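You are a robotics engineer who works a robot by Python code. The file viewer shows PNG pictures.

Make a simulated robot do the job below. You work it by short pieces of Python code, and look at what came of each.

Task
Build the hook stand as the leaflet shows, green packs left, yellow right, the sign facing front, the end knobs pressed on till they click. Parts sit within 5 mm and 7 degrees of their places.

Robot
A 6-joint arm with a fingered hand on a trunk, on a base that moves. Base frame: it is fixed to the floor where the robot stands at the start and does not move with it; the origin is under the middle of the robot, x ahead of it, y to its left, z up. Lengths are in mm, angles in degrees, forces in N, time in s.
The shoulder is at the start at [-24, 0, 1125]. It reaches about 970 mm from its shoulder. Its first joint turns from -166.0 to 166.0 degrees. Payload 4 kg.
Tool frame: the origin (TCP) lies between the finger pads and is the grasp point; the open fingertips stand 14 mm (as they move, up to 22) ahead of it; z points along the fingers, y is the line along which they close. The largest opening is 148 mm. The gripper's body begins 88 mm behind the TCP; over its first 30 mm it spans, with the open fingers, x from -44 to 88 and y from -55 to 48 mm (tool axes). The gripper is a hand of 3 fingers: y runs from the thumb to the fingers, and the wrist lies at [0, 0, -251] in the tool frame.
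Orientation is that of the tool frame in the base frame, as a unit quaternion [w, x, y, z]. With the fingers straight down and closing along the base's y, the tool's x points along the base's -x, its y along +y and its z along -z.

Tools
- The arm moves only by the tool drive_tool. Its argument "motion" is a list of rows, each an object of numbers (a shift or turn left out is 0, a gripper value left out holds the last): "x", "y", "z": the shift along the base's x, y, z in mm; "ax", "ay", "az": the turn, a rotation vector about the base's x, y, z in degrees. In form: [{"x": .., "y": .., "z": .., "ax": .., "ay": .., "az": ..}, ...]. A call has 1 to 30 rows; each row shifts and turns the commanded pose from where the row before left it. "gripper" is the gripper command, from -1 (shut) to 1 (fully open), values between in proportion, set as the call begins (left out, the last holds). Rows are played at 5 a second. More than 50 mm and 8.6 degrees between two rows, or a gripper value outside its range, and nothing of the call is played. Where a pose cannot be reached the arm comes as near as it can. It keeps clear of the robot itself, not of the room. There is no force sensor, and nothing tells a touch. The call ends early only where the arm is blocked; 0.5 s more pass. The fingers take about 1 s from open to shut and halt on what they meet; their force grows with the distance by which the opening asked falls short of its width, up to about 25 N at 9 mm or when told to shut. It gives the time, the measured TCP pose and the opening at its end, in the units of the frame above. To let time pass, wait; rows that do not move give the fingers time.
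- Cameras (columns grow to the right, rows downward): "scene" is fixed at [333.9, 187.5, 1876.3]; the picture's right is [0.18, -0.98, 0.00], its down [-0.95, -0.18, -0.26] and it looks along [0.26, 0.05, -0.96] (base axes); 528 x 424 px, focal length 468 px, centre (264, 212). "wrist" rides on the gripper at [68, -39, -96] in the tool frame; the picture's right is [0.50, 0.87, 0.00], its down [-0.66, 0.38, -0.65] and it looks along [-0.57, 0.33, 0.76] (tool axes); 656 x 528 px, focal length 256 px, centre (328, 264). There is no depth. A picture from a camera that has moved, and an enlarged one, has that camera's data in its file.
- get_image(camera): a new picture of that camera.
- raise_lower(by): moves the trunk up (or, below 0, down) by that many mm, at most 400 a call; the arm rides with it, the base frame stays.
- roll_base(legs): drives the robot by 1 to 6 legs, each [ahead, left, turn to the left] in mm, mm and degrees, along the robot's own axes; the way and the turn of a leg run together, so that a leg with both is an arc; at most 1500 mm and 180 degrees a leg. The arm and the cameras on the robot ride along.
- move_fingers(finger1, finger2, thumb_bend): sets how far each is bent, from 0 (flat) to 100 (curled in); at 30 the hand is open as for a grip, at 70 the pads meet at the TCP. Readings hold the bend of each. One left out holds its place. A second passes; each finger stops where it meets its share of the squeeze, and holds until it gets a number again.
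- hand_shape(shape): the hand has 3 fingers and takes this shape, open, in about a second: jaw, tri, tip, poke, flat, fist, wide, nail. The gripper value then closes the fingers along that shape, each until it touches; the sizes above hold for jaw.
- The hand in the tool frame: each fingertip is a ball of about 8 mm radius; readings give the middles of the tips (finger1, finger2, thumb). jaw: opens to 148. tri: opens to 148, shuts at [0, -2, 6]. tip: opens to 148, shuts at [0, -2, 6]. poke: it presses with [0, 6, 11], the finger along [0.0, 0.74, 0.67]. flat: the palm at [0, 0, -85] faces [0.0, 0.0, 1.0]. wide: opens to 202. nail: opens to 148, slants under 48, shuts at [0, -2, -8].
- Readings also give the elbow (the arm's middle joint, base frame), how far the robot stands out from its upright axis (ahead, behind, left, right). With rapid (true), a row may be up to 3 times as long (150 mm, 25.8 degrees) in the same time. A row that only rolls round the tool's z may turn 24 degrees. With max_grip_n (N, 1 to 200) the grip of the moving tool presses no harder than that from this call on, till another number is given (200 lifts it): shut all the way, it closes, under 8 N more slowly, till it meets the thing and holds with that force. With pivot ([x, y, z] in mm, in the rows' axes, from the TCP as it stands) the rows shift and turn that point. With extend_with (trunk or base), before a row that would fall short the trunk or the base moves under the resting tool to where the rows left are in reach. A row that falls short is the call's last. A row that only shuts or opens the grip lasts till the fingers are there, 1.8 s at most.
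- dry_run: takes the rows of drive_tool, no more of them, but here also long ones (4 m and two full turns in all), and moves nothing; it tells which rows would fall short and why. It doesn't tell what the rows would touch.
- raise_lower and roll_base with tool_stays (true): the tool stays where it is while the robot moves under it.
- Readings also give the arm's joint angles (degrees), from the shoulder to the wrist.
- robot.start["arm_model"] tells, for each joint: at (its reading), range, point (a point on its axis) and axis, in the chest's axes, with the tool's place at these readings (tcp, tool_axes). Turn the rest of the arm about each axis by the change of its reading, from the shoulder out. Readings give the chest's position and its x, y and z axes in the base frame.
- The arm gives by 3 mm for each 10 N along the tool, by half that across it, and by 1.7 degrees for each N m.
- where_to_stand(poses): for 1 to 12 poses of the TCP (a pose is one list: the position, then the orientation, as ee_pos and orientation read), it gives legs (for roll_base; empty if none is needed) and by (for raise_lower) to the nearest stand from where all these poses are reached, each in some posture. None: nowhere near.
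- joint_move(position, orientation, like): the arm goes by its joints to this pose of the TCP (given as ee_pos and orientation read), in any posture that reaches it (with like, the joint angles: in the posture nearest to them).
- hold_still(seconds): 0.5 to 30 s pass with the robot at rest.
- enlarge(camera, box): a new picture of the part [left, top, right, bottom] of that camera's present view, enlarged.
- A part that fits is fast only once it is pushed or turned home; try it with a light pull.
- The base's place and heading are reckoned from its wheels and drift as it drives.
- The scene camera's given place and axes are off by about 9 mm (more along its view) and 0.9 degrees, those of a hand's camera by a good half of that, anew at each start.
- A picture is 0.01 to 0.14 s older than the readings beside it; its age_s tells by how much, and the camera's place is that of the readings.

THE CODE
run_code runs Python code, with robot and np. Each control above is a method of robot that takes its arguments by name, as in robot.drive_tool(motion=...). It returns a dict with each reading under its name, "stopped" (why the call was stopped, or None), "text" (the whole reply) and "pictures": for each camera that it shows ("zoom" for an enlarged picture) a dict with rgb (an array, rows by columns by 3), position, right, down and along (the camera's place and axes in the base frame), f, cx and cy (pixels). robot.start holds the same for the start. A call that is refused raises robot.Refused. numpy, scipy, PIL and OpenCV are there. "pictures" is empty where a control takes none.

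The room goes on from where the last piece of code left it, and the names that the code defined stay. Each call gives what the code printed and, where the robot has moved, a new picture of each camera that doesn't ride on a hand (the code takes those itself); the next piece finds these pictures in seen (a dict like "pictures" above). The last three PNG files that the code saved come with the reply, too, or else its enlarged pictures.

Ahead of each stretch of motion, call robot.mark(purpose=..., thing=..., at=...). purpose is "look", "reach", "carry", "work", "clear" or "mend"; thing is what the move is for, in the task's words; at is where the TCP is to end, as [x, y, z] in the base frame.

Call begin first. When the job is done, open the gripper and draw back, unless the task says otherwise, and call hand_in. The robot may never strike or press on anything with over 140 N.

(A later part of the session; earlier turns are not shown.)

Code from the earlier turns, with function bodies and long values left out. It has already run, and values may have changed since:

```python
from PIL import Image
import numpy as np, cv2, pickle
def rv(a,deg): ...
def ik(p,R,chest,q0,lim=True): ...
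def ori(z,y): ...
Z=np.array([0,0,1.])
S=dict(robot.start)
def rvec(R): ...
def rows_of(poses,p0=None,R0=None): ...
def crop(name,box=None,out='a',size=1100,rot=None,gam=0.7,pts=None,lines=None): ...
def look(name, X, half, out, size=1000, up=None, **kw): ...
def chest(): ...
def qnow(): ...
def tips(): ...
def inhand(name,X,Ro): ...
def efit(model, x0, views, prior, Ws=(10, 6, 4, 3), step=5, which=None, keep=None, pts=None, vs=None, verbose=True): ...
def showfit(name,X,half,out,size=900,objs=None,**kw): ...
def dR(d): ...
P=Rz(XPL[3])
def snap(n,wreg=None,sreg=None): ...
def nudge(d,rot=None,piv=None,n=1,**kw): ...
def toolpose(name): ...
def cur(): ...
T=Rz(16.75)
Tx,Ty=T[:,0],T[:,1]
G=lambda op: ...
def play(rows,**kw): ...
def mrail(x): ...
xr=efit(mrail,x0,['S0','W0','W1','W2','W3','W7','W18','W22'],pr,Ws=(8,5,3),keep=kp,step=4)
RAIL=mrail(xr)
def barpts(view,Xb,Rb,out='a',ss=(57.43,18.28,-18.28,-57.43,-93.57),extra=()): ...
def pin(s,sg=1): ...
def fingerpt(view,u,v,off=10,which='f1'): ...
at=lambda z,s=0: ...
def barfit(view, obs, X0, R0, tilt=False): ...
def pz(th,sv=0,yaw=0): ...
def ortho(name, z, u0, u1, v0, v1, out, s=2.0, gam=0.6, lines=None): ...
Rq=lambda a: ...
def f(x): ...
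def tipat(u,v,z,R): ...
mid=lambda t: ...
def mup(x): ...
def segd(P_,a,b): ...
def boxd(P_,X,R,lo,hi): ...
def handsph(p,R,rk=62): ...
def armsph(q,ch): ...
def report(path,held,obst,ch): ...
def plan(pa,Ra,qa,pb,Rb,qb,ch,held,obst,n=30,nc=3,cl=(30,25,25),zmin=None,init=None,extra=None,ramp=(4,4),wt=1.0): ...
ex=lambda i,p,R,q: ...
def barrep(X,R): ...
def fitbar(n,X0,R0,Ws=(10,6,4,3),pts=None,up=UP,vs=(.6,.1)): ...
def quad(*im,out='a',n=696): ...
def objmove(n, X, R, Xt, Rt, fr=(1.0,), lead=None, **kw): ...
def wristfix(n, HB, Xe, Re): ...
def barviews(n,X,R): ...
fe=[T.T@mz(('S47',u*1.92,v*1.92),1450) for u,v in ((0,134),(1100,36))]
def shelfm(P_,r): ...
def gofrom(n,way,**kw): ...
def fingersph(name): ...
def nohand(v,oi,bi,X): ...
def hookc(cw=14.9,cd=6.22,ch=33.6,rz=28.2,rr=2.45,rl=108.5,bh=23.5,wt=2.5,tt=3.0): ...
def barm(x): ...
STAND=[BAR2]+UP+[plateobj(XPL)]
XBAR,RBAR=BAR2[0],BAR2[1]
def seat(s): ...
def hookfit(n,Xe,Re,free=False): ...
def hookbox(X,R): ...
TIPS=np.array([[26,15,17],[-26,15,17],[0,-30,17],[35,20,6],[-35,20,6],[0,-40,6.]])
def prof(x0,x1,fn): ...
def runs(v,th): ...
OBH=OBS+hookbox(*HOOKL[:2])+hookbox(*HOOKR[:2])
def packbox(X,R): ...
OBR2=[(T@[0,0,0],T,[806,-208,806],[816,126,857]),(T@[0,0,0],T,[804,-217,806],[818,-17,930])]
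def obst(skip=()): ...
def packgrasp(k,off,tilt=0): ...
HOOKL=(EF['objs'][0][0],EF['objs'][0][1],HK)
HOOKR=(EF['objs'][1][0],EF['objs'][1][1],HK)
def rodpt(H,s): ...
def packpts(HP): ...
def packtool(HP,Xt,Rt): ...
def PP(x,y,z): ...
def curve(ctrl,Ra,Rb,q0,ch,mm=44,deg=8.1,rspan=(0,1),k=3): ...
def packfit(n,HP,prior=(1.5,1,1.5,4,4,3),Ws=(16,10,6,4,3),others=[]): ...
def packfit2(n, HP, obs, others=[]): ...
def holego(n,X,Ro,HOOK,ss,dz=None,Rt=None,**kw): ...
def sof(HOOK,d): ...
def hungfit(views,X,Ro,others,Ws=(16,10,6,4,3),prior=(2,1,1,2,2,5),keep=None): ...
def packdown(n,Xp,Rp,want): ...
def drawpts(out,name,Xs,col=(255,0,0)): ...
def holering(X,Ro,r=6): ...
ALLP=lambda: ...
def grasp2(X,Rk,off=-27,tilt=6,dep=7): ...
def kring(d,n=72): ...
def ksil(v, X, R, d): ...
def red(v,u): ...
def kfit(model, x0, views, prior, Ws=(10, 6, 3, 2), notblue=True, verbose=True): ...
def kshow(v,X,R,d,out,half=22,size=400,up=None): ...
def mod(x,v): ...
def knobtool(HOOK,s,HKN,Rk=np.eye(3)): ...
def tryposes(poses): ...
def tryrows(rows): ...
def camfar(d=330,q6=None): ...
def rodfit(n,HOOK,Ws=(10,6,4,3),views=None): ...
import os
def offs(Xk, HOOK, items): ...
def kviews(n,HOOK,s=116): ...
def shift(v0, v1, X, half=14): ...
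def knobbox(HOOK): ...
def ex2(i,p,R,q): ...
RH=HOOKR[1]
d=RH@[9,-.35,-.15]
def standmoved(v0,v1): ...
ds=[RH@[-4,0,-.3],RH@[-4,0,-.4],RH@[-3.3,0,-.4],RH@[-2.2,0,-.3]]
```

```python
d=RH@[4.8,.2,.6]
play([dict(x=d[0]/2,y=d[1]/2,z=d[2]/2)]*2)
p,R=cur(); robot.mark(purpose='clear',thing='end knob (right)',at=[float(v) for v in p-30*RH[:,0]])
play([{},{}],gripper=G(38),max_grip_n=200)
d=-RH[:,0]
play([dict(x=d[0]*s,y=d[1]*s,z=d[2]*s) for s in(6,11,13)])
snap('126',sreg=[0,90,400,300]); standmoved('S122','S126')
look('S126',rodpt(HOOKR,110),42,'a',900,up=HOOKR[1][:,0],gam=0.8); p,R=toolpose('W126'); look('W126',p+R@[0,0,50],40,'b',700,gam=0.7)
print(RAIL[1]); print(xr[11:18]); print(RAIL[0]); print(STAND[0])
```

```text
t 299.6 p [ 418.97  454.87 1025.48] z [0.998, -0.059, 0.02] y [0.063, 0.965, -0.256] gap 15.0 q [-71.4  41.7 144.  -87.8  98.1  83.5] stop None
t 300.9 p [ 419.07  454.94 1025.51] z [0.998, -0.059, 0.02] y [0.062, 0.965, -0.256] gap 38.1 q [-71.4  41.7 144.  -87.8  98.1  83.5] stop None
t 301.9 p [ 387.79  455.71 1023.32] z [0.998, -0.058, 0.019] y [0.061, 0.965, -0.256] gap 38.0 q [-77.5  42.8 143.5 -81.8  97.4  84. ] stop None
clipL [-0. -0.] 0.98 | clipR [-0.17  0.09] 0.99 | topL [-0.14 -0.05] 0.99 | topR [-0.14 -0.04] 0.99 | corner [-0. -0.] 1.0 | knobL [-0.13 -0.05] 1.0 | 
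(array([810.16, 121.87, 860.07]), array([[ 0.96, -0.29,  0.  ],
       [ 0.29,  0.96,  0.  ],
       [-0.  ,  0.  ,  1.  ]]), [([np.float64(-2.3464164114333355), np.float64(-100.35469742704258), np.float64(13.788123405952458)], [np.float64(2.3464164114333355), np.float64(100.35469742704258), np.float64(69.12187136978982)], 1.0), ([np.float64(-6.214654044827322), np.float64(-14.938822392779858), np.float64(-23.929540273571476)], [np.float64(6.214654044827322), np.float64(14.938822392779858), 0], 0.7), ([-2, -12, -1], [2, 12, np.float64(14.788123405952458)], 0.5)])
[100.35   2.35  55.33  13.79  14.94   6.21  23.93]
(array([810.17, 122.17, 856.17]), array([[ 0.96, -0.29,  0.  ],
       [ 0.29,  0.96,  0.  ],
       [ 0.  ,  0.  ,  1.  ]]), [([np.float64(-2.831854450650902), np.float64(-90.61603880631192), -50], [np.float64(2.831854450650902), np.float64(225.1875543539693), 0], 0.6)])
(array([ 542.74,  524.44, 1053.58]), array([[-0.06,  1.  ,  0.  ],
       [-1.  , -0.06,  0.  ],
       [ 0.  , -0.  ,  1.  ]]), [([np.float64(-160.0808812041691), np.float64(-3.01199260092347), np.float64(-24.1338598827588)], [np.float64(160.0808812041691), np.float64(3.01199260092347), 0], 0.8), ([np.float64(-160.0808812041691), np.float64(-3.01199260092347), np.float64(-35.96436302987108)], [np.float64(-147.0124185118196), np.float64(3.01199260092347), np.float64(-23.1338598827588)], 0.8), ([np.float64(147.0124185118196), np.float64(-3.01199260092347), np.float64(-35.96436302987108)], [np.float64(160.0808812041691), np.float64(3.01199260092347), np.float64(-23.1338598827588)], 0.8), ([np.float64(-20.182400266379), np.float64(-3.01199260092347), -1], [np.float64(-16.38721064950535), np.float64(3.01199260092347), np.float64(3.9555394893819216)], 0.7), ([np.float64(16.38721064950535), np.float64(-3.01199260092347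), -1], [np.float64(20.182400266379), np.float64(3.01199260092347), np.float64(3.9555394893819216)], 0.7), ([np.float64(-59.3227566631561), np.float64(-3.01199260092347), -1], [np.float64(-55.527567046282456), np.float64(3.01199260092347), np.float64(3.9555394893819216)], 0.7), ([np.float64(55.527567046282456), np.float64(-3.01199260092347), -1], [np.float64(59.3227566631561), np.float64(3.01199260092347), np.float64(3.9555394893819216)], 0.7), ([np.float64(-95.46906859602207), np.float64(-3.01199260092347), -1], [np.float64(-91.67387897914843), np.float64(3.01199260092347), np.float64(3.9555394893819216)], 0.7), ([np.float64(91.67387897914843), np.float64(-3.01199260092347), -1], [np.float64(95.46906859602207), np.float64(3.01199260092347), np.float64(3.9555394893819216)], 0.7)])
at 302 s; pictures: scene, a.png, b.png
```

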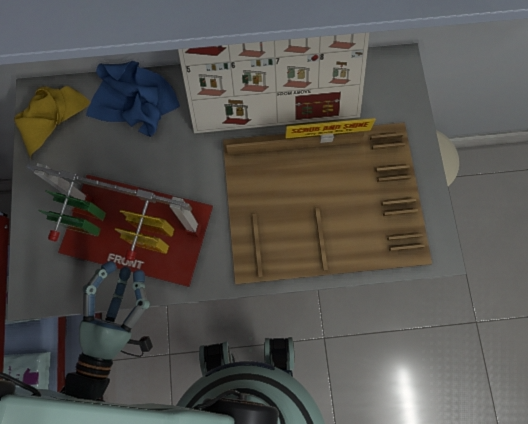

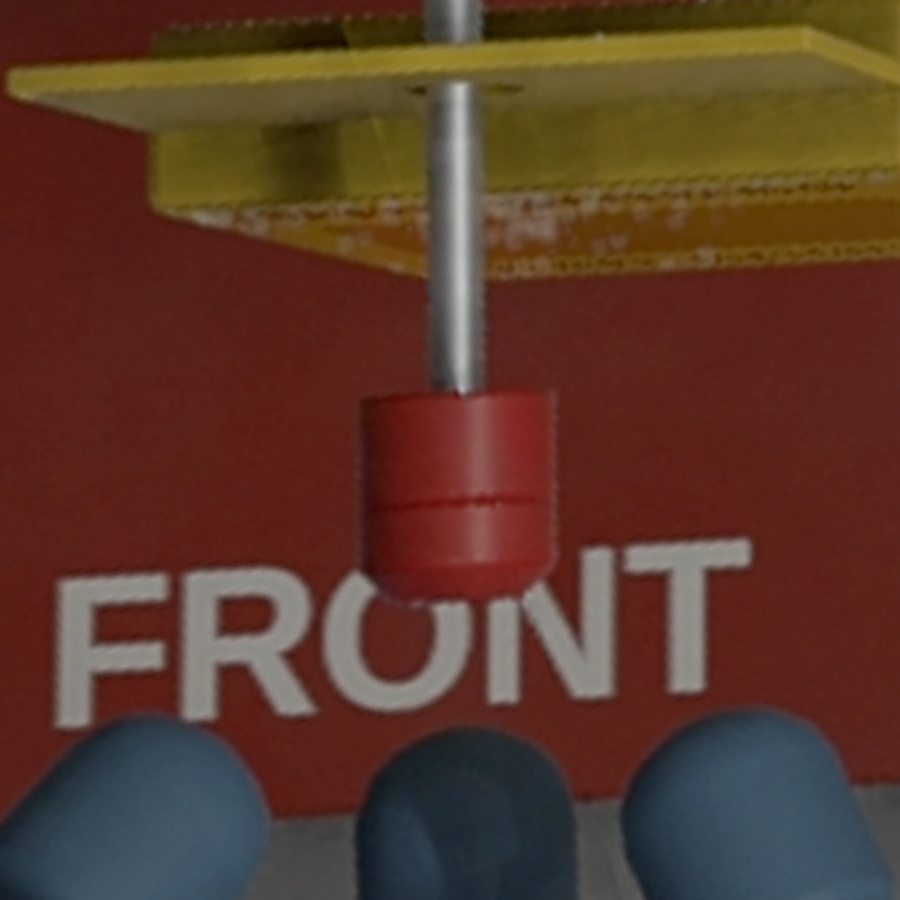

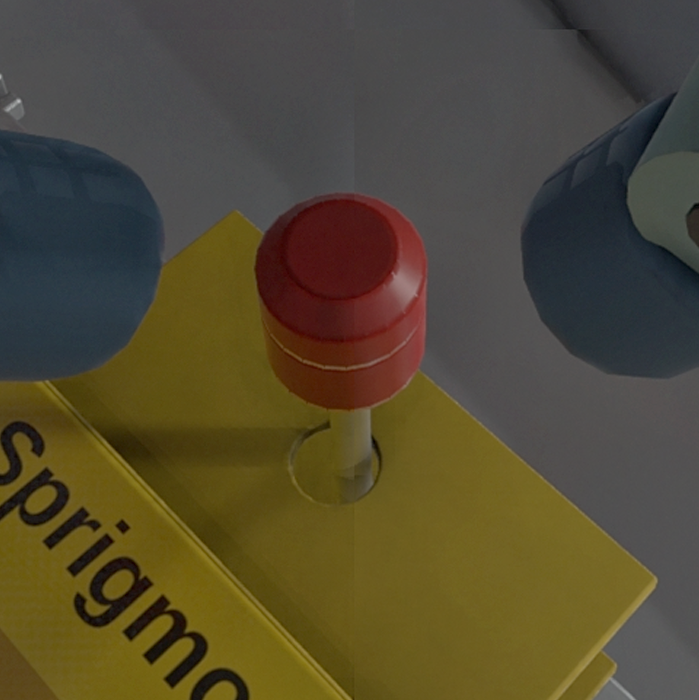

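```python
KB=knobbox(HOOKL)+knobbox(HOOKR); SX,SR,SB=RAIL[1]
XS=XBAR+3.9*Z
def signtool(X,Rs,beta,dep=13,off=0):
    R=rv(Rs[:,0],-beta)@ori(-Z,Rs[:,0]); return X+Rs@[3.0,off,69.1-dep]-5.5*R[:,2],R
ch=chest(); print(len(OBH),len(OBR2))
for beta in(-45,-35,30,40,50,60):
    out=[]
    for X,Rs,q0 in[(SX,SR,[20,50,70,-20,60,0]),(SX+40*Z,SR,[20,50,70,-20,60,0]),(XS+35*Z,P,[-45,25,80,-40,70,70]),(XS,P,[-45,25,80,-40,70,70])]:
        p,R=signtool(X,Rs,beta); q,e=ik(p,R,ch,np.array(q0,float)); H,hr=handsph(p,R); A_,ar=armsph(q,ch)
        out.append(f'{q.round().astype(int)} e{e:.0f} sh{min(shelfm(H,hr),shelfm(A_,ar)):.0f}')
    print(beta,(P.T@R[:,2]).round(2),*out,sep=' | ')
```

```text
8 2
-45 | [ 0.    0.71 -0.71] | [ 36  80  12  41 107 -33] e11 sh225 | [ 36  77  12  42 110 -31] e11 sh199 | [ -6   0 116  56  49 -10] e0 sh44 | [ -6   3 119  61  46 -17] e0 sh73
-35 | [-0.    0.57 -0.82] | [ 34  71  27  33  97 -37] e0 sh174 | [ 34  68  26  33 100 -35] e0 sh151 | [-11   1 111  39  49   8] e0 sh14 | [-11   3 114  42  45   2] e0 sh46
30 | [ 0.   -0.5  -0.87] | [ 12  44  78 -37  50  12] e0 sh67 | [ 12  41  77 -35  54   9] e0 sh46 | [-36  30  66 -21 103  56] e0 sh-16 | [-36  31  70 -21  98  58] e0 sh6
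40 | [ 0.   -0.64 -0.77] | [  8  46  79 -51  53  25] e0 sh77 | [  8  42  79 -49  56  22] e0 sh57 | [-38  37  59 -26 113  56] e0 sh3 | [-37  37  63 -26 108  58] e0 sh26
50 | [-0.   -0.77 -0.64] | [  5  48  80 -62  59  36] e0 sh89 | [  5  44  81 -60  60  32] e0 sh71 | [-39  39  61 -31 115  56] e21 sh28 | [-39  43  59 -31 115  57] e7 sh51
60 | [ 0.   -0.87 -0.5 ] | [  3  52  80 -71  66  44] e0 sh104 | [  3  48  81 -70  67  41] e0 sh87 | [-40  39  66 -36 115  57] e51 sh54 | [-40  43  64 -35 115  59] e37 sh66
at 302 s; pictures: none, as the robot has not moved
```

```python
for beta,dep in[(-25,35),(-30,35),(25,35),(30,35),(35,35),(33,40)]:
    out=[]
    for X,Rs,q0 in[(SX,SR,[20,50,70,-20,60,0]),(SX+40*Z,SR,[20,50,70,-20,60,0]),(XS+35*Z,P,[-45,25,80,-40,70,70]),(XS,P,[-45,25,80,-40,70,70])]:
        p,R=signtool(X,Rs,beta,dep); q,e=ik(p,R,ch,np.array(q0,float)); H,hr=handsph(p,R); A_,ar=armsph(q,ch)
        out.append(f'{q.round().astype(int)} e{e:.0f} sh{min(shelfm(H,hr),shelfm(A_,ar)):.0f}')
    print(beta,dep,*out,sep=' | ')
print(fe); print(OBR2)
look('W97',SX+30*Z,130,'a',900,up=Z); look('S126',SX+20*Z,130,'b',900)
```

```text
-25 | 35 | [ 31  63  43  25  82 -38] e0 sh141 | [ 31  60  43  25  86 -37] e0 sh115 | [-16   4 107  24  50  22] e0 sh8 | [-16   6 110  26  45  18] e0 sh40
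-30 | 35 | [ 32  67  37  29  88 -39] e0 sh161 | [ 33  64  36  29  91 -37] e0 sh136 | [-14   3 110  32  48  13] e0 sh20 | [-13   5 113  35  43   9] e0 sh51
25 | 35 | [ 13  46  76 -31  48   7] e0 sh76 | [ 13  43  76 -29  52   4] e0 sh55 | [-35  27  72 -19  95  56] e0 sh-8 | [-34  29  76 -18  90  58] e0 sh13
30 | 35 | [ 11  46  78 -38  49  14] e0 sh79 | [ 12  43  77 -36  52  11] e0 sh58 | [-36  31  68 -21 100  57] e0 sh-1 | [-35  32  72 -21  95  58] e0 sh20
35 | 35 | [ 10  47  79 -45  50  21] e0 sh82 | [ 10  43  79 -43  53  17] e0 sh62 | [-37  34  65 -23 105  57] e0 sh6 | [-36  35  69 -23 100  59] e0 sh29
33 | 40 | [ 10  47  78 -43  49  19] e0 sh83 | [ 10  43  78 -41  52  15] e0 sh63 | [-36  33  67 -22 102  57] e0 sh6 | [-36  34  70 -22  98  59] e0 sh28
[array([ 674.57,  330.46, 1450.  ]), array([ 676.12, -240.83, 1450.  ])]
[(array([0., 0., 0.]), array([[ 0.96, -0.29,  0.  ],
       [ 0.29,  0.96,  0.  ],
       [ 0.  ,  0.  ,  1.  ]]), [806, -208, 806], [816, 126, 857]), (array([0., 0., 0.]), array([[ 0.96, -0.29,  0.  ],
       [ 0.29,  0.96,  0.  ],
       [ 0.  ,  0.  ,  1.  ]]), [804, -217, 806], [818, -17, 930])]
at 302 s; pictures: a.png, b.png
```

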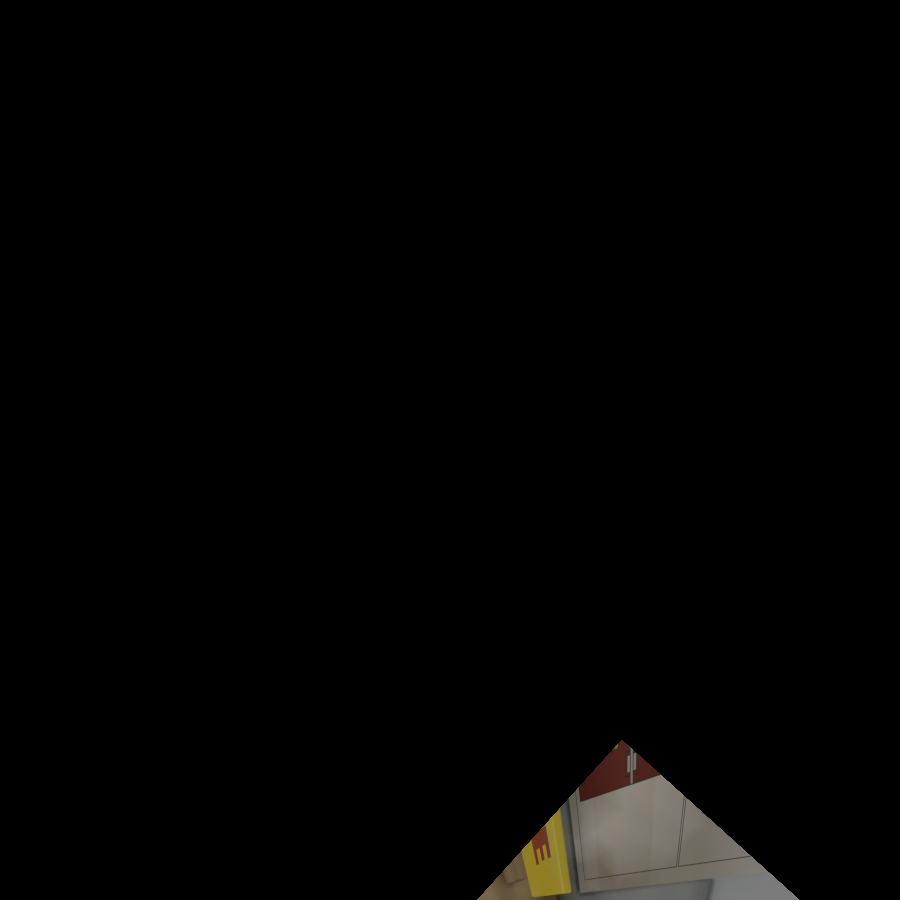

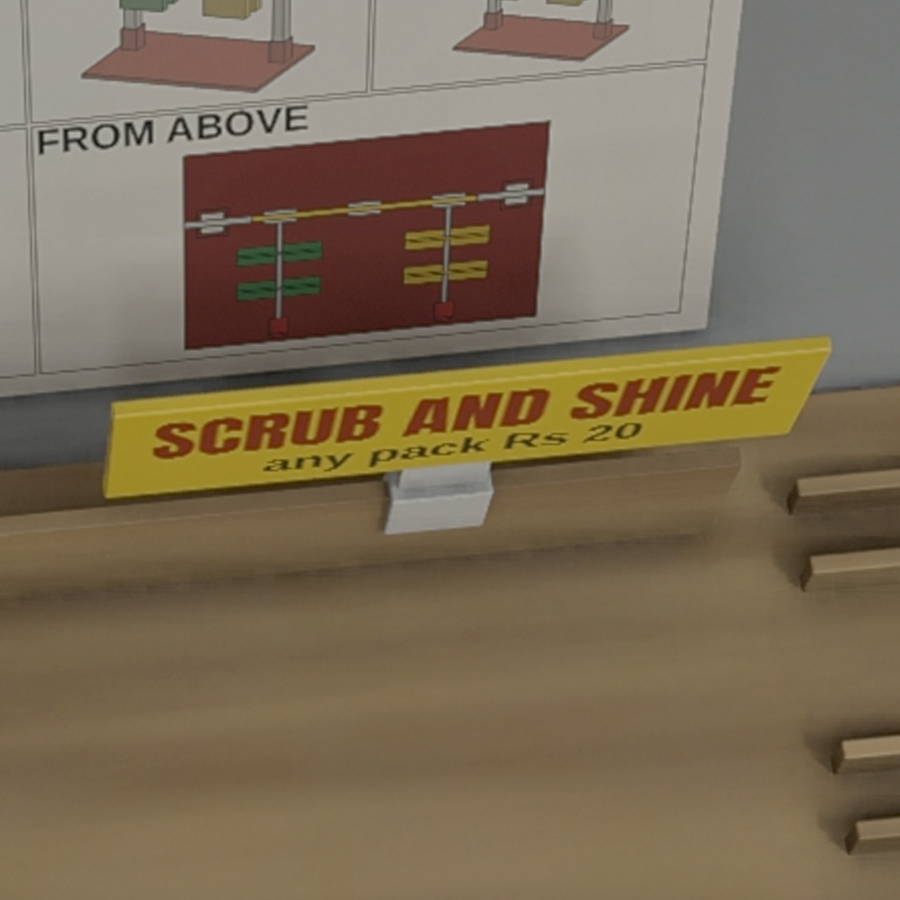

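```python
ims=[]
for v in('W107','W126'):
    crop(v,[0,0,2624,2112],'t',900)
    drawpts('t',v,[675*Tx+s*Ty+1445*Z for s in range(-300,900,15)],(0,255,0)); drawpts('t',v,[675*Tx+s*Ty+1425*Z for s in range(-300,900,30)],(255,0,0)); drawpts('t',v,[675*Tx+s*Ty+1480*Z for s in range(-300,900,30)],(0,255,255))
    ims.append(np.array(Image.open('t.png')))
os.remove('t.png'); Image.fromarray(np.hstack(ims)).save('a.png')
crop('S126',[0,0,2112,600],'b',1200); drawpts('b','S126',[675*Tx+s*Ty+1445*Z for s in range(-300,900,15)],(0,255,0)); drawpts('b','S126',[675*Tx+s*Ty+1480*Z for s in range(-300,900,15)],(0,255,255))
```

```text
at 302 s; pictures: a.png, b.png
```

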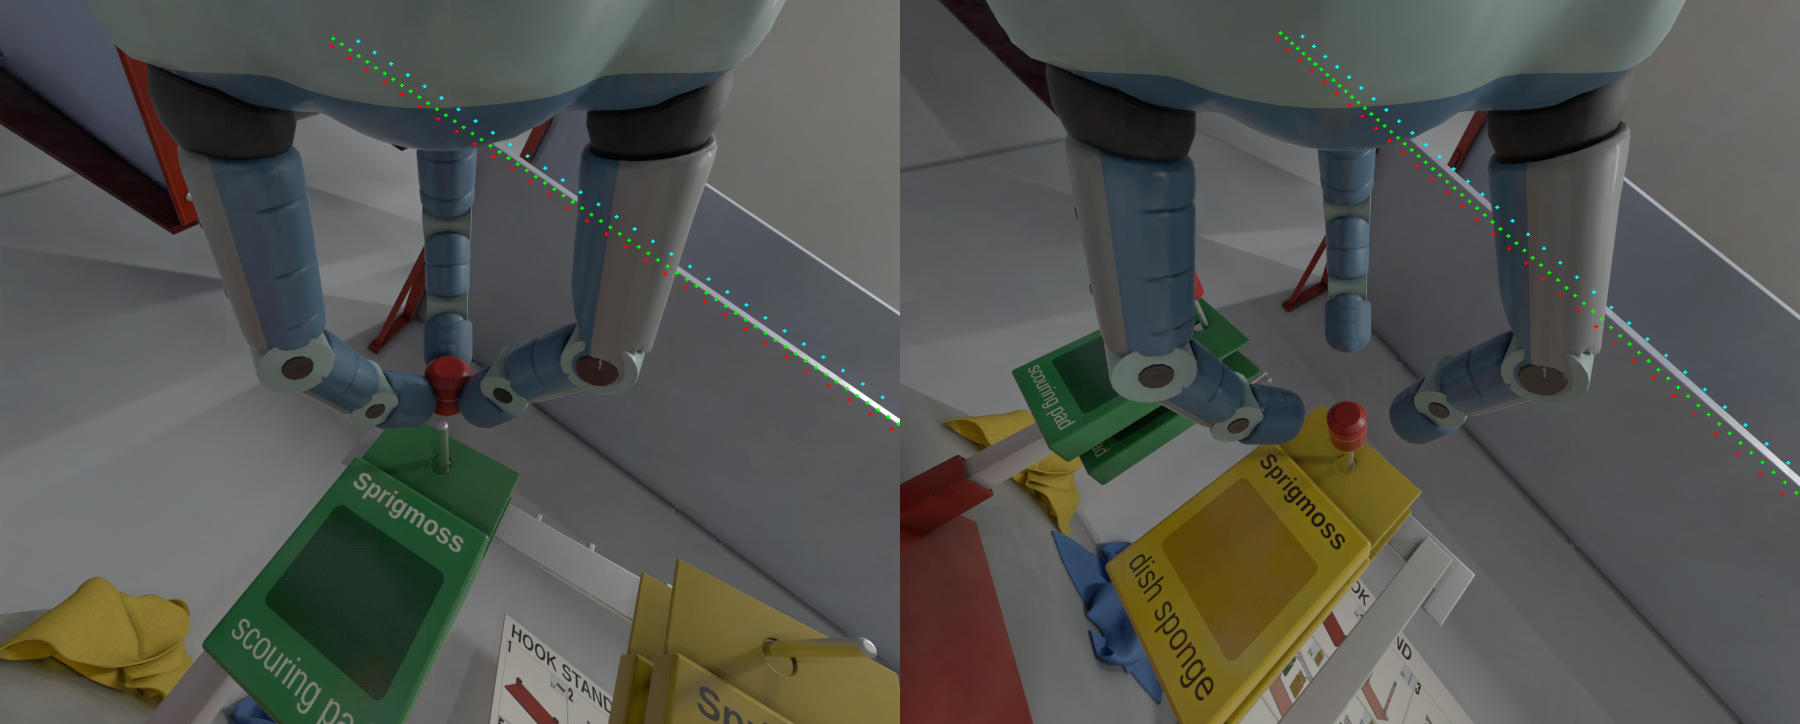

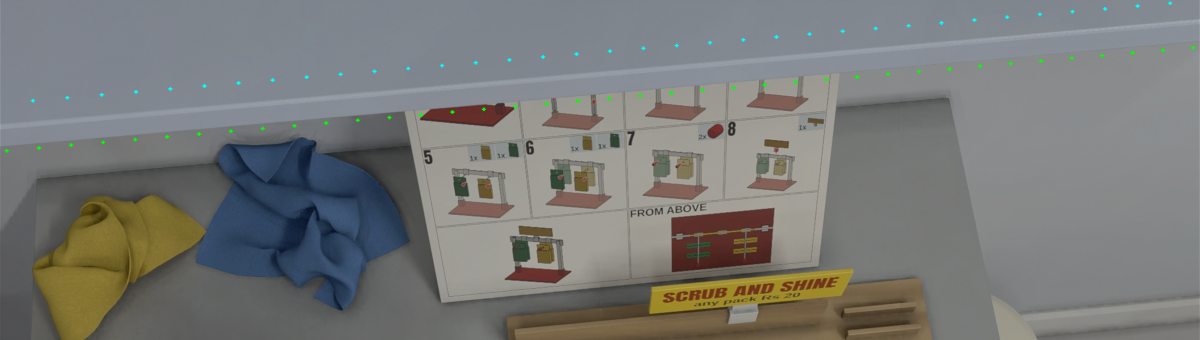

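```python
LEAF=[(np.zeros(3),T,[878,-260,800],[1100,230,1060])]
OB=obst()+KB+LEAF; pa,R0=cur(); qa=qnow(); ch=chest()
pg,Rg=signtool(SX,SR,35,35); ph=pg+64*Z
qb=ik(ph+12*Z,Rg,ch,np.array([10,43,79,-43,53,17.]))[0]; print(qa,qb)
def ex2(i,p,R,q): return np.array([max(0,q[2]-143.5)*3,1.5*max(0,25+min(0,(-q[0]-60)*.9)-q[1]),.3*(q[5]-(qa[5]+(qb[5]-qa[5])*i/30))])
path=plan(pa,R0,qa,ph+12*Z,Rg,qb,ch,TIPS,OB,cl=(45,38,30),nc=3,init=[[-70,32,140,-65,92,72],[-25,10,130,-45,70,50],[8,28,100,-40,58,28]],extra=ex2,zmin=130); report(path,TIPS,OB,ch)
rows=rows_of([(p,R) for p,R,q in path]+[(ph,Rg)]); t=tryrows(rows); print(len(rows),t)
report([(pg,Rg,ik(pg,Rg,ch,qb)[0])],TIPS,LEAF+[OBR2[0]],ch)
```

```text
[-77.5  42.8 143.5 -81.8  97.4  84. ] [  9.87  40.14  77.98 -41.51  55.41  14.27]
cost 442 rows 18
0 [-151.  -86. 1026.] q [-77.  43. 143. -79.  98.  83.] held 17 hand 40 arm 217 self 193 shelf 281 zmin 987 vmax 413
1 [-152. -111. 1034.] q [-77.  43. 142. -73.  99.  81.] held 24 hand 38 arm 213 self 192 shelf 278 zmin 995 vmax 418
2 [-151. -135. 1043.] q [-75.  42. 142. -67. 100.  78.] held 44 hand 39 arm 205 self 187 shelf 269 zmin 1004 vmax 421
3 [-144. -160. 1050.] q [-72.  39. 142. -63.  98.  74.] held 61 hand 47 arm 190 self 176 shelf 256 zmin 1011 vmax 421
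4 [-130. -183. 1055.] q [-67.  33. 142. -62.  96.  70.] held 68 hand 56 arm 164 self 175 shelf 241 zmin 1015 vmax 414
5 [-111. -203. 1058.] q [-61.  27. 143. -63.  92.  66.] held 82 hand 48 arm 137 self 184 shelf 230 zmin 1018 vmax 400
6 [ -86. -222. 1060.] q [-55.  20. 144. -65.  87.  62.] held 77 hand 47 arm 114 self 201 shelf 216 zmin 1020 vmax 377
7 [ -56. -240. 1065.] q [-46.  13. 144. -69.  81.  57.] held 79 hand 50 arm 101 self 202 shelf 203 zmin 1026 vmax 347
8 [ -20. -259. 1074.] q [-37.   7. 141. -71.  75.  51.] held 85 hand 51 arm 104 self 202 shelf 195 zmin 1036 vmax 312
9 [  18. -277. 1081.] q [-27.   5. 136. -71.  70.  45.] held 100 hand 38 arm 117 self 202 shelf 171 zmin 1045 vmax 280
10 [  57. -294. 1081.] q [-19.   8. 129. -68.  67.  40.] held 127 hand 50 arm 119 self 202 shelf 132 zmin 1046 vmax 249
11 [  96. -310. 1073.] q [-12.  12. 120. -63.  64.  35.] held 160 hand 54 arm 113 self 202 shelf 97 zmin 1039 vmax 216
12 [ 134. -324. 1058.] q [ -6.  17. 112. -58.  63.  30.] held 146 hand 65 arm 119 self 202 shelf 72 zmin 1026 vmax 182
13 [ 170. -337. 1040.] q [ -2.  23. 104. -54.  61.  26.] held 109 hand 94 arm 135 self 202 shelf 52 zmin 1008 vmax 147
14 [ 205. -350. 1019.] q [  2.  28.  96. -49.  60.  22.] held 75 hand 64 arm 137 self 202 shelf 35 zmin 988 vmax 112
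15 [ 240. -363.  999.] q [  6.  33.  88. -46.  58.  19.] held 43 hand 36 arm 109 self 202 shelf 31 zmin 969 vmax 77
16 [ 276. -376.  981.] q [  9.  38.  81. -43.  56.  16.] held 21 hand 22 arm 86 self 202 shelf 38 zmin 951 vmax 43
17 [ 291. -382.  975.] q [ 10.  40.  78. -42.  55.  14.] held 19 hand 14 arm 78 self 202 shelf 43 zmin 946 vmax 30
19 every row is in reach
0 [ 291. -382.  899.] q [ 10.  47.  79. -45.  50.  21.] held 18 hand 14 arm 20 self 202 shelf 82 zmin 870 vmax 30
at 302 s; pictures: scene
```

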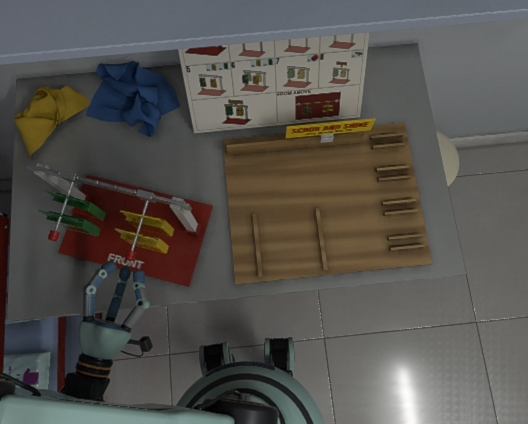

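```python
robot.mark(purpose='reach',thing='sign',at=[float(v) for v in pg])
play(rows,gripper=G(38))
snap('127',sreg=[0,90,270,300])
x=efit(lambda x:[(SX+x[:3],dR(x[3:])@SR,SB),RAIL[0]],np.zeros(6),['W127'],[3,3,3,.7,.7,1],Ws=(24,14,8,5,3),step=2,which=[0])
Xs,Rs=SX+x[:3],dR(x[3:])@SR; print(inhand('W127',Xs,Rs)[0]); showfit('W127',Xs+35*Z,120,'a',1100,up=Z)
showfit('S127',XBAR-60*P[:,0]-30*Z,170,'b',objs=ALLP())
```

```text
t 306.1 p [813.34 126.4  962.15] z [0.166, -0.552, -0.817] y [0.956, 0.292, -0.002] gap 38.0 q [  9.7  41.2  78.  -42.3  54.9  15.4] stop None
x [-1.3   0.93 -0.46  0.45 -0.3   0.29] 
sd [0.19 0.24 0.44 0.13 0.08 0.06]
   W127 62 med 0.21 
[57.41 -5.08 85.  ]
at 306 s; pictures: scene, a.png, b.png
```

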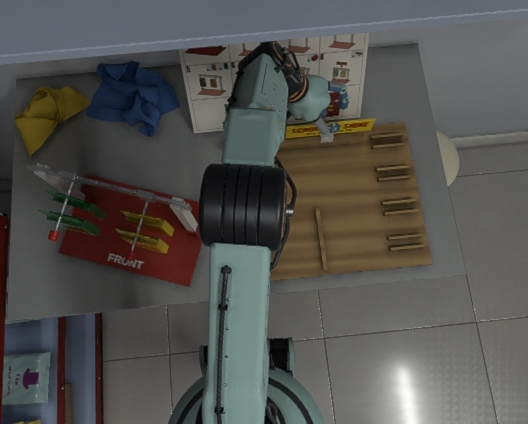

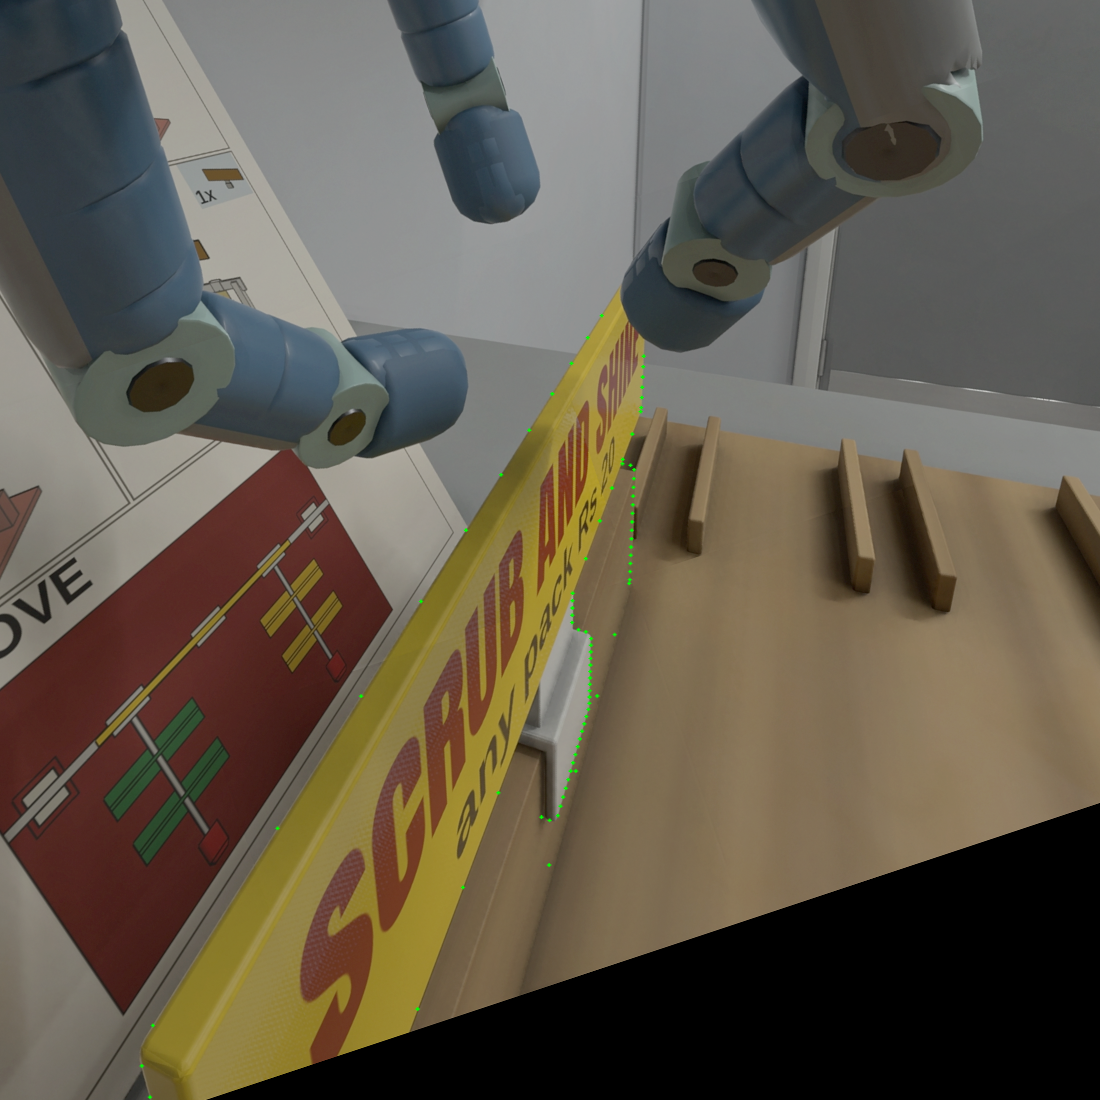

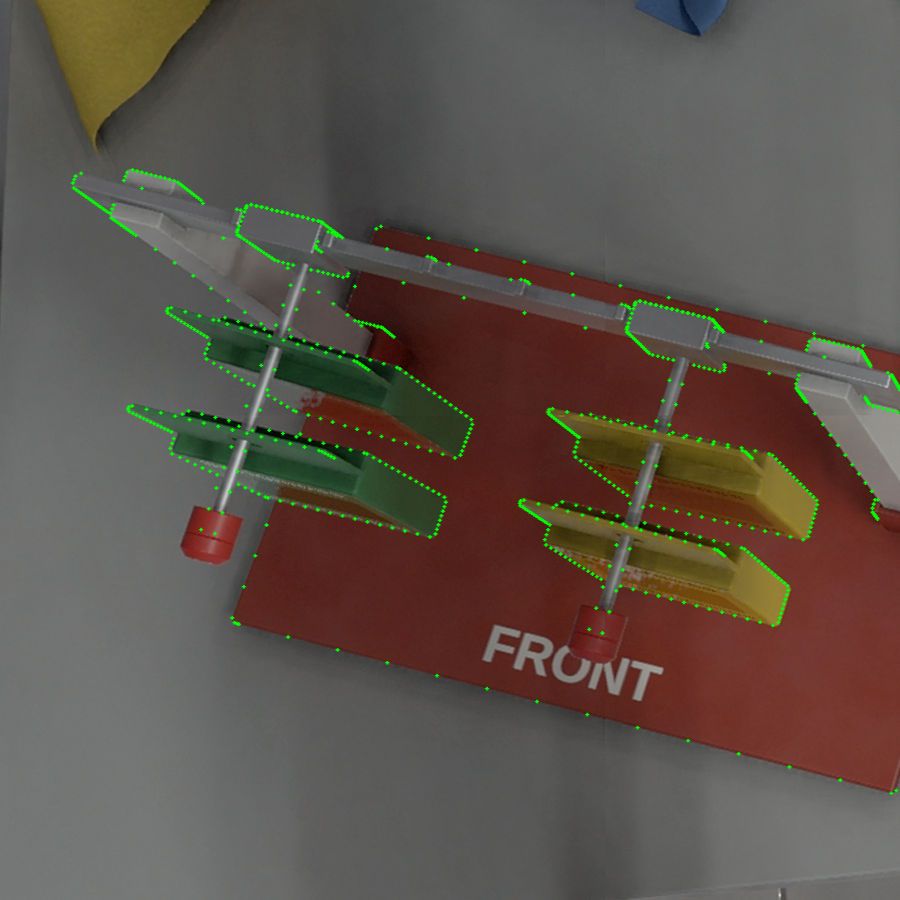

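```python
pt,Rt=signtool(Xs,Rs,35,34); pt=pt+.4*Rs[:,0]; p,R=toolpose('W127'); d=pt-p
gofrom('127',[(p+d*[.7,.7,.15],Rt),(p+d*[1,1,.5],Rt),(p+d*[1,1,.85],Rt),(pt,Rt)],gripper=G(32))
HS=(Rt.T@(Xs-pt),Rt.T@Rs); print(HS[0])
def signfit(n,HS,prior=(2,2,2,2,2,2),Ws=(16,10,6,4,3),others=[],views=None):
    p,R=toolpose('W'+n); X,Ro=p+R@HS[0],R@HS[1]; c=np.array([0,0,35.])
    def mk(x): Rn=dR(x[3:])@Ro; return X+Ro@c+x[:3]-Rn@c,Rn
    x=efit(lambda x:[(*mk(x),SB)]+others,np.zeros(6),views or ['W'+n],prior,Ws=Ws,step=1.5,which=[0])
    X,Ro=mk(x); H=inhand('W'+n,X,Ro); print('in hand',H[0],'pinch at',H[1].T@([0,-3.4,5.5]-H[0]),'turn',HS[1].T@rvec(H[1]@HS[1].T)); return X,Ro,H
snap('128'); X,Ro,H=signfit('128',HS,prior=(2,2,2,.7,.7,.7)); showfit('W128',X+25*Z,90,'a',1000,up=Z)
```

```text
t 307.3 p [811.77 127.45 900.76] z [0.167, -0.553, -0.816] y [0.956, 0.293, -0.002] gap 32.5 q [  9.5  46.5  79.2 -45.8  50.3  21.3] stop None
[20.31 -3.3  34.14]
x [ 1.12 -0.5  -0.97  0.05 -0.07 -0.13] 
sd [0.05 0.03 0.04 0.02 0.05 0.02]
   W128 98 med 0.17 
in hand [20.23 -2.32 35.39] pinch at [-0.92  0.81 36.08] turn [ 0.03 -0.09 -0.13]
at 307 s; pictures: scene, a.png
```

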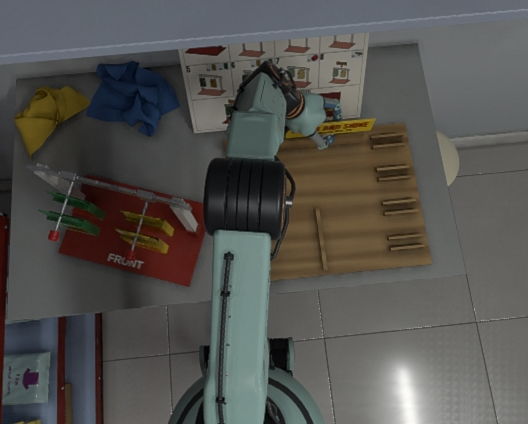

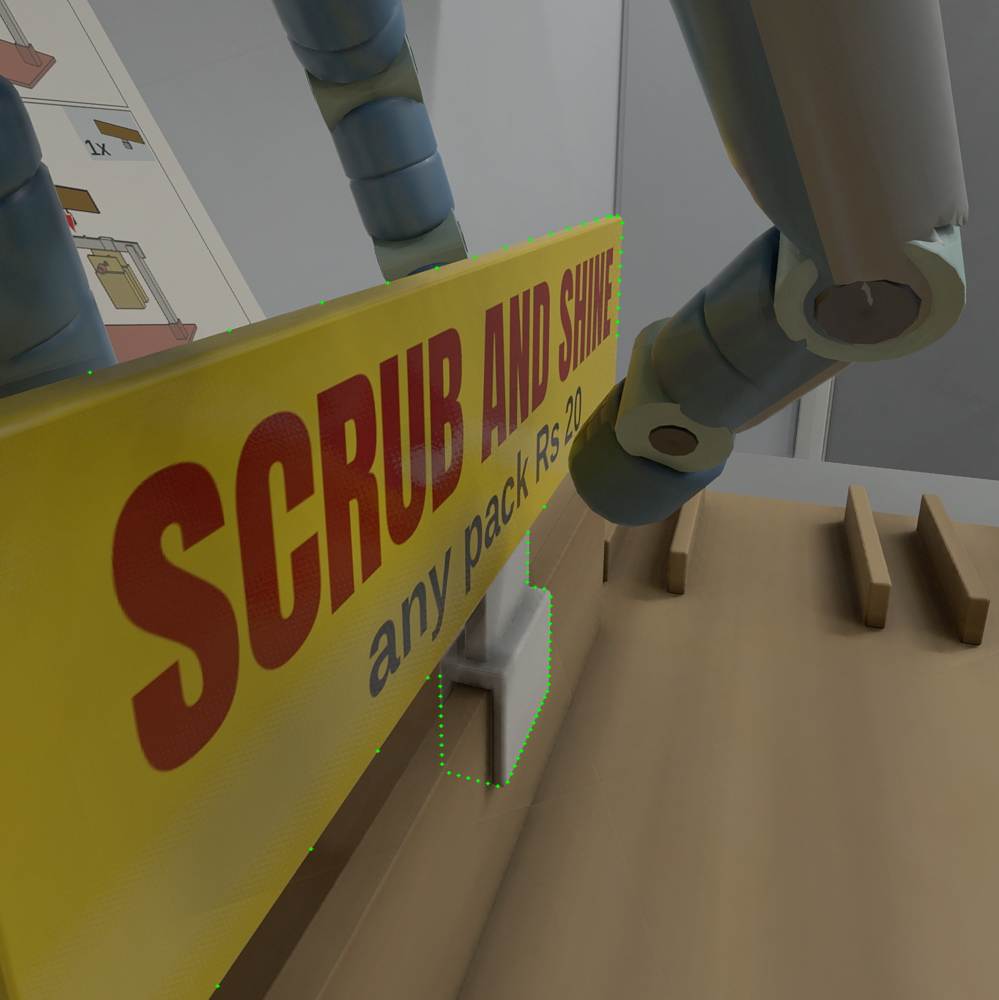

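```python
p,R=cur(); nudge(.9*R[:,1],gripper=G(20))
play([{}],gripper=-1,max_grip_n=15)
p,R=cur(); print((tips()-p)@R,S['bend'])
HS=(H[0]+[0,-.9,0],H[1]); snap('129'); X,Ro,H=signfit('129',HS); showfit('W129',X+25*Z,90,'a',1000,up=Z); print(T.T@rvec(Ro@T.T))
```

```text
t 308.4 p [812.91 127.3  899.91] z [0.168, -0.552, -0.817] y [0.956, 0.293, -0.001] gap 18.1 q [  9.5  46.6  78.9 -45.7  50.4  21.1] stop None
t 310.0 p [811.93 127.68 901.02] z [0.168, -0.553, -0.816] y [0.956, 0.293, -0.001] gap 11.9 q [  9.5  46.5  78.9 -45.7  50.4  21.1] stop None
[[  8.    3.2   2.5]
 [ -3.3   2.1   3.9]
 [  0.4 -13.2   4. ]] [71.0, 72.0, 66.0]
x [-1.42  0.07  0.73 -0.65 -1.58  0.35] 
sd [0.07 0.03 0.05 0.03 0.08 0.04]
   W129 89 med 0.76 
in hand [19.66 -3.75 34.88] pinch at [ 1.32  0.31 35.32] turn [-1.08 -1.32  0.36]
[-0.99 -1.51  0.63]
at 310 s; pictures: scene, a.png
```

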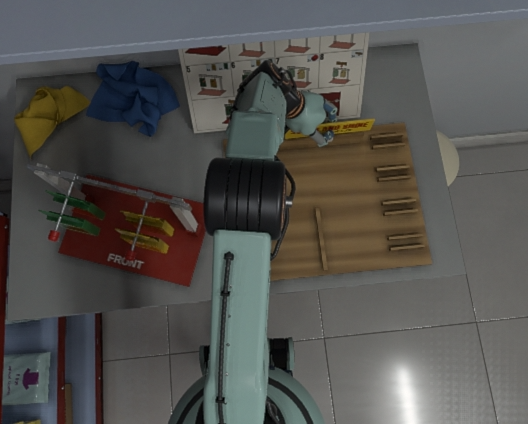

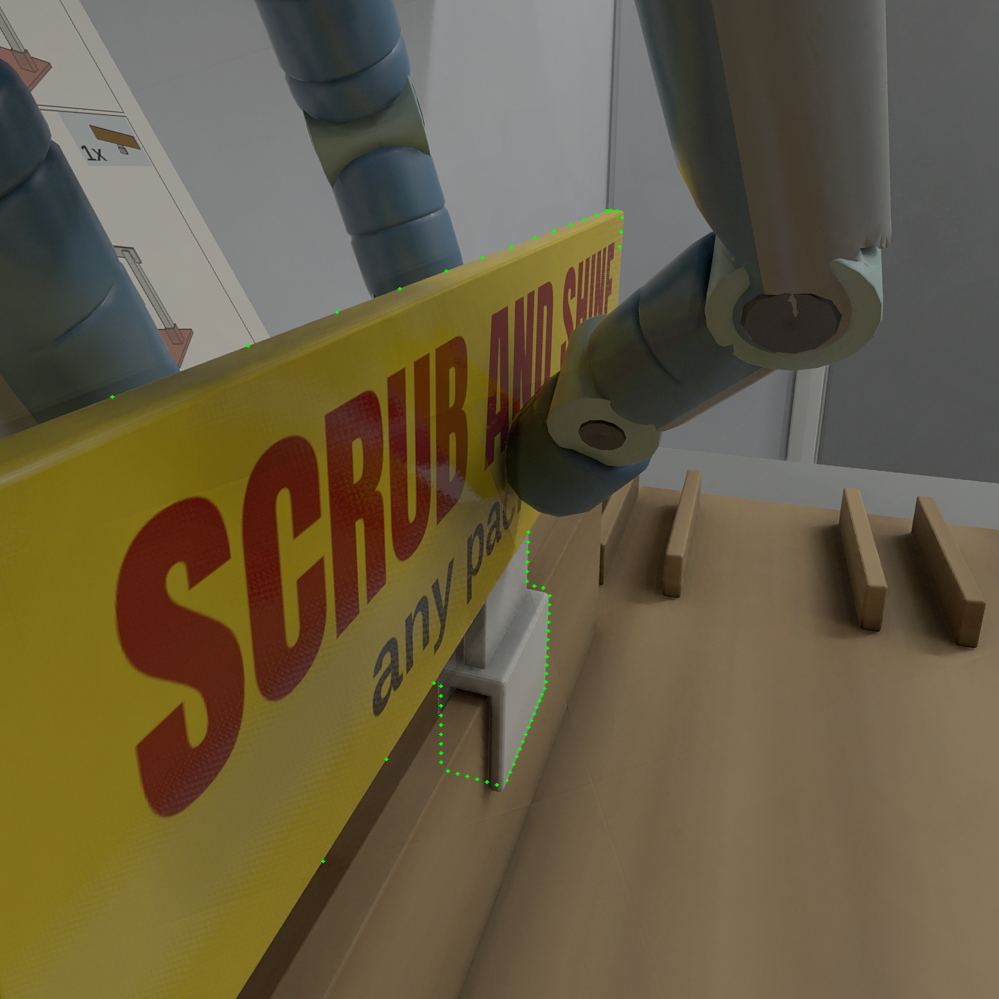

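```python
HS=H
def signplace(HS,X,Rt): R=Rt@HS[1].T; return X-R@HS[0],R
robot.mark(purpose='carry',thing='sign',at=[float(v) for v in signplace(HS,XS,P)[0]])
p,R=cur(); d=1.2*R[:,1]
play([dict(x=d[0],y=d[1],z=3),dict(z=7),dict(z=9),dict(z=10),dict(z=11)])
p,R=cur(); print((tips()-p)@R,S['bend'])
snap('130'); X,Ro,H=signfit('130',HS,Ws=(30,20,10,6,4,3),prior=(2,2,2,4,4,4)); showfit('W130',X+25*Z,90,'a',1000,up=Z); print(T.T@rvec(Ro@T.T))
```

```text
t 311.4 p [811.95 127.69 940.37] z [0.168, -0.551, -0.818] y [0.956, 0.293, -0.001] gap 11.9 q [  9.6  42.9  78.6 -43.6  53.1  17.5] stop None
[[  8.    3.2   2.5]
 [ -3.3   2.1   3.9]
 [  0.4 -13.2   4. ]] [71.0, 72.0, 66.0]
x [ 1.26 -0.78 -0.48  0.13  0.97  0.48] 
sd [0.07 0.03 0.05 0.03 0.06 0.04]
   W130 96 med 0.81 
in hand [19.23 -3.32 35.78] pinch at [ 0.37  1.43 35.85] turn [0.43 0.88 0.48]
[-0.44 -0.64  1.13]
at 311 s; pictures: scene, a.png
```

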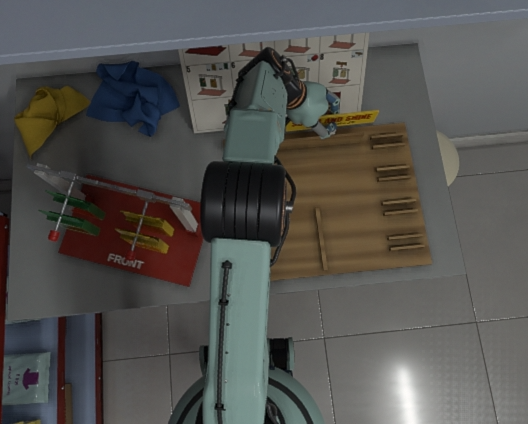

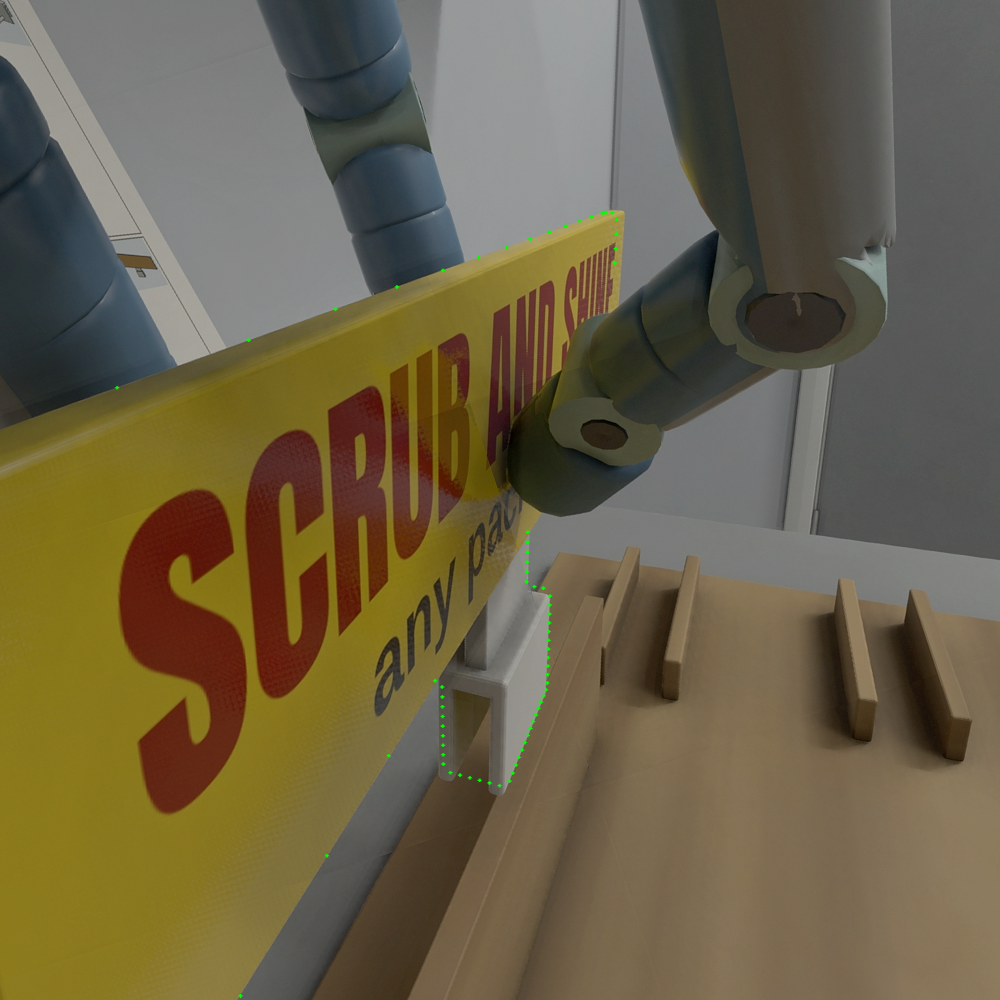

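```python
look('W130',X-10*Z,24,'b',1000,up=Z)
look('W130',X+Ro@[0,-100,55],30,'c',600,up=Z)
crop('W130',[0,0,2624,2112],'a',1100)
```

```text
at 311 s; pictures: b.png, c.png, a.png
```

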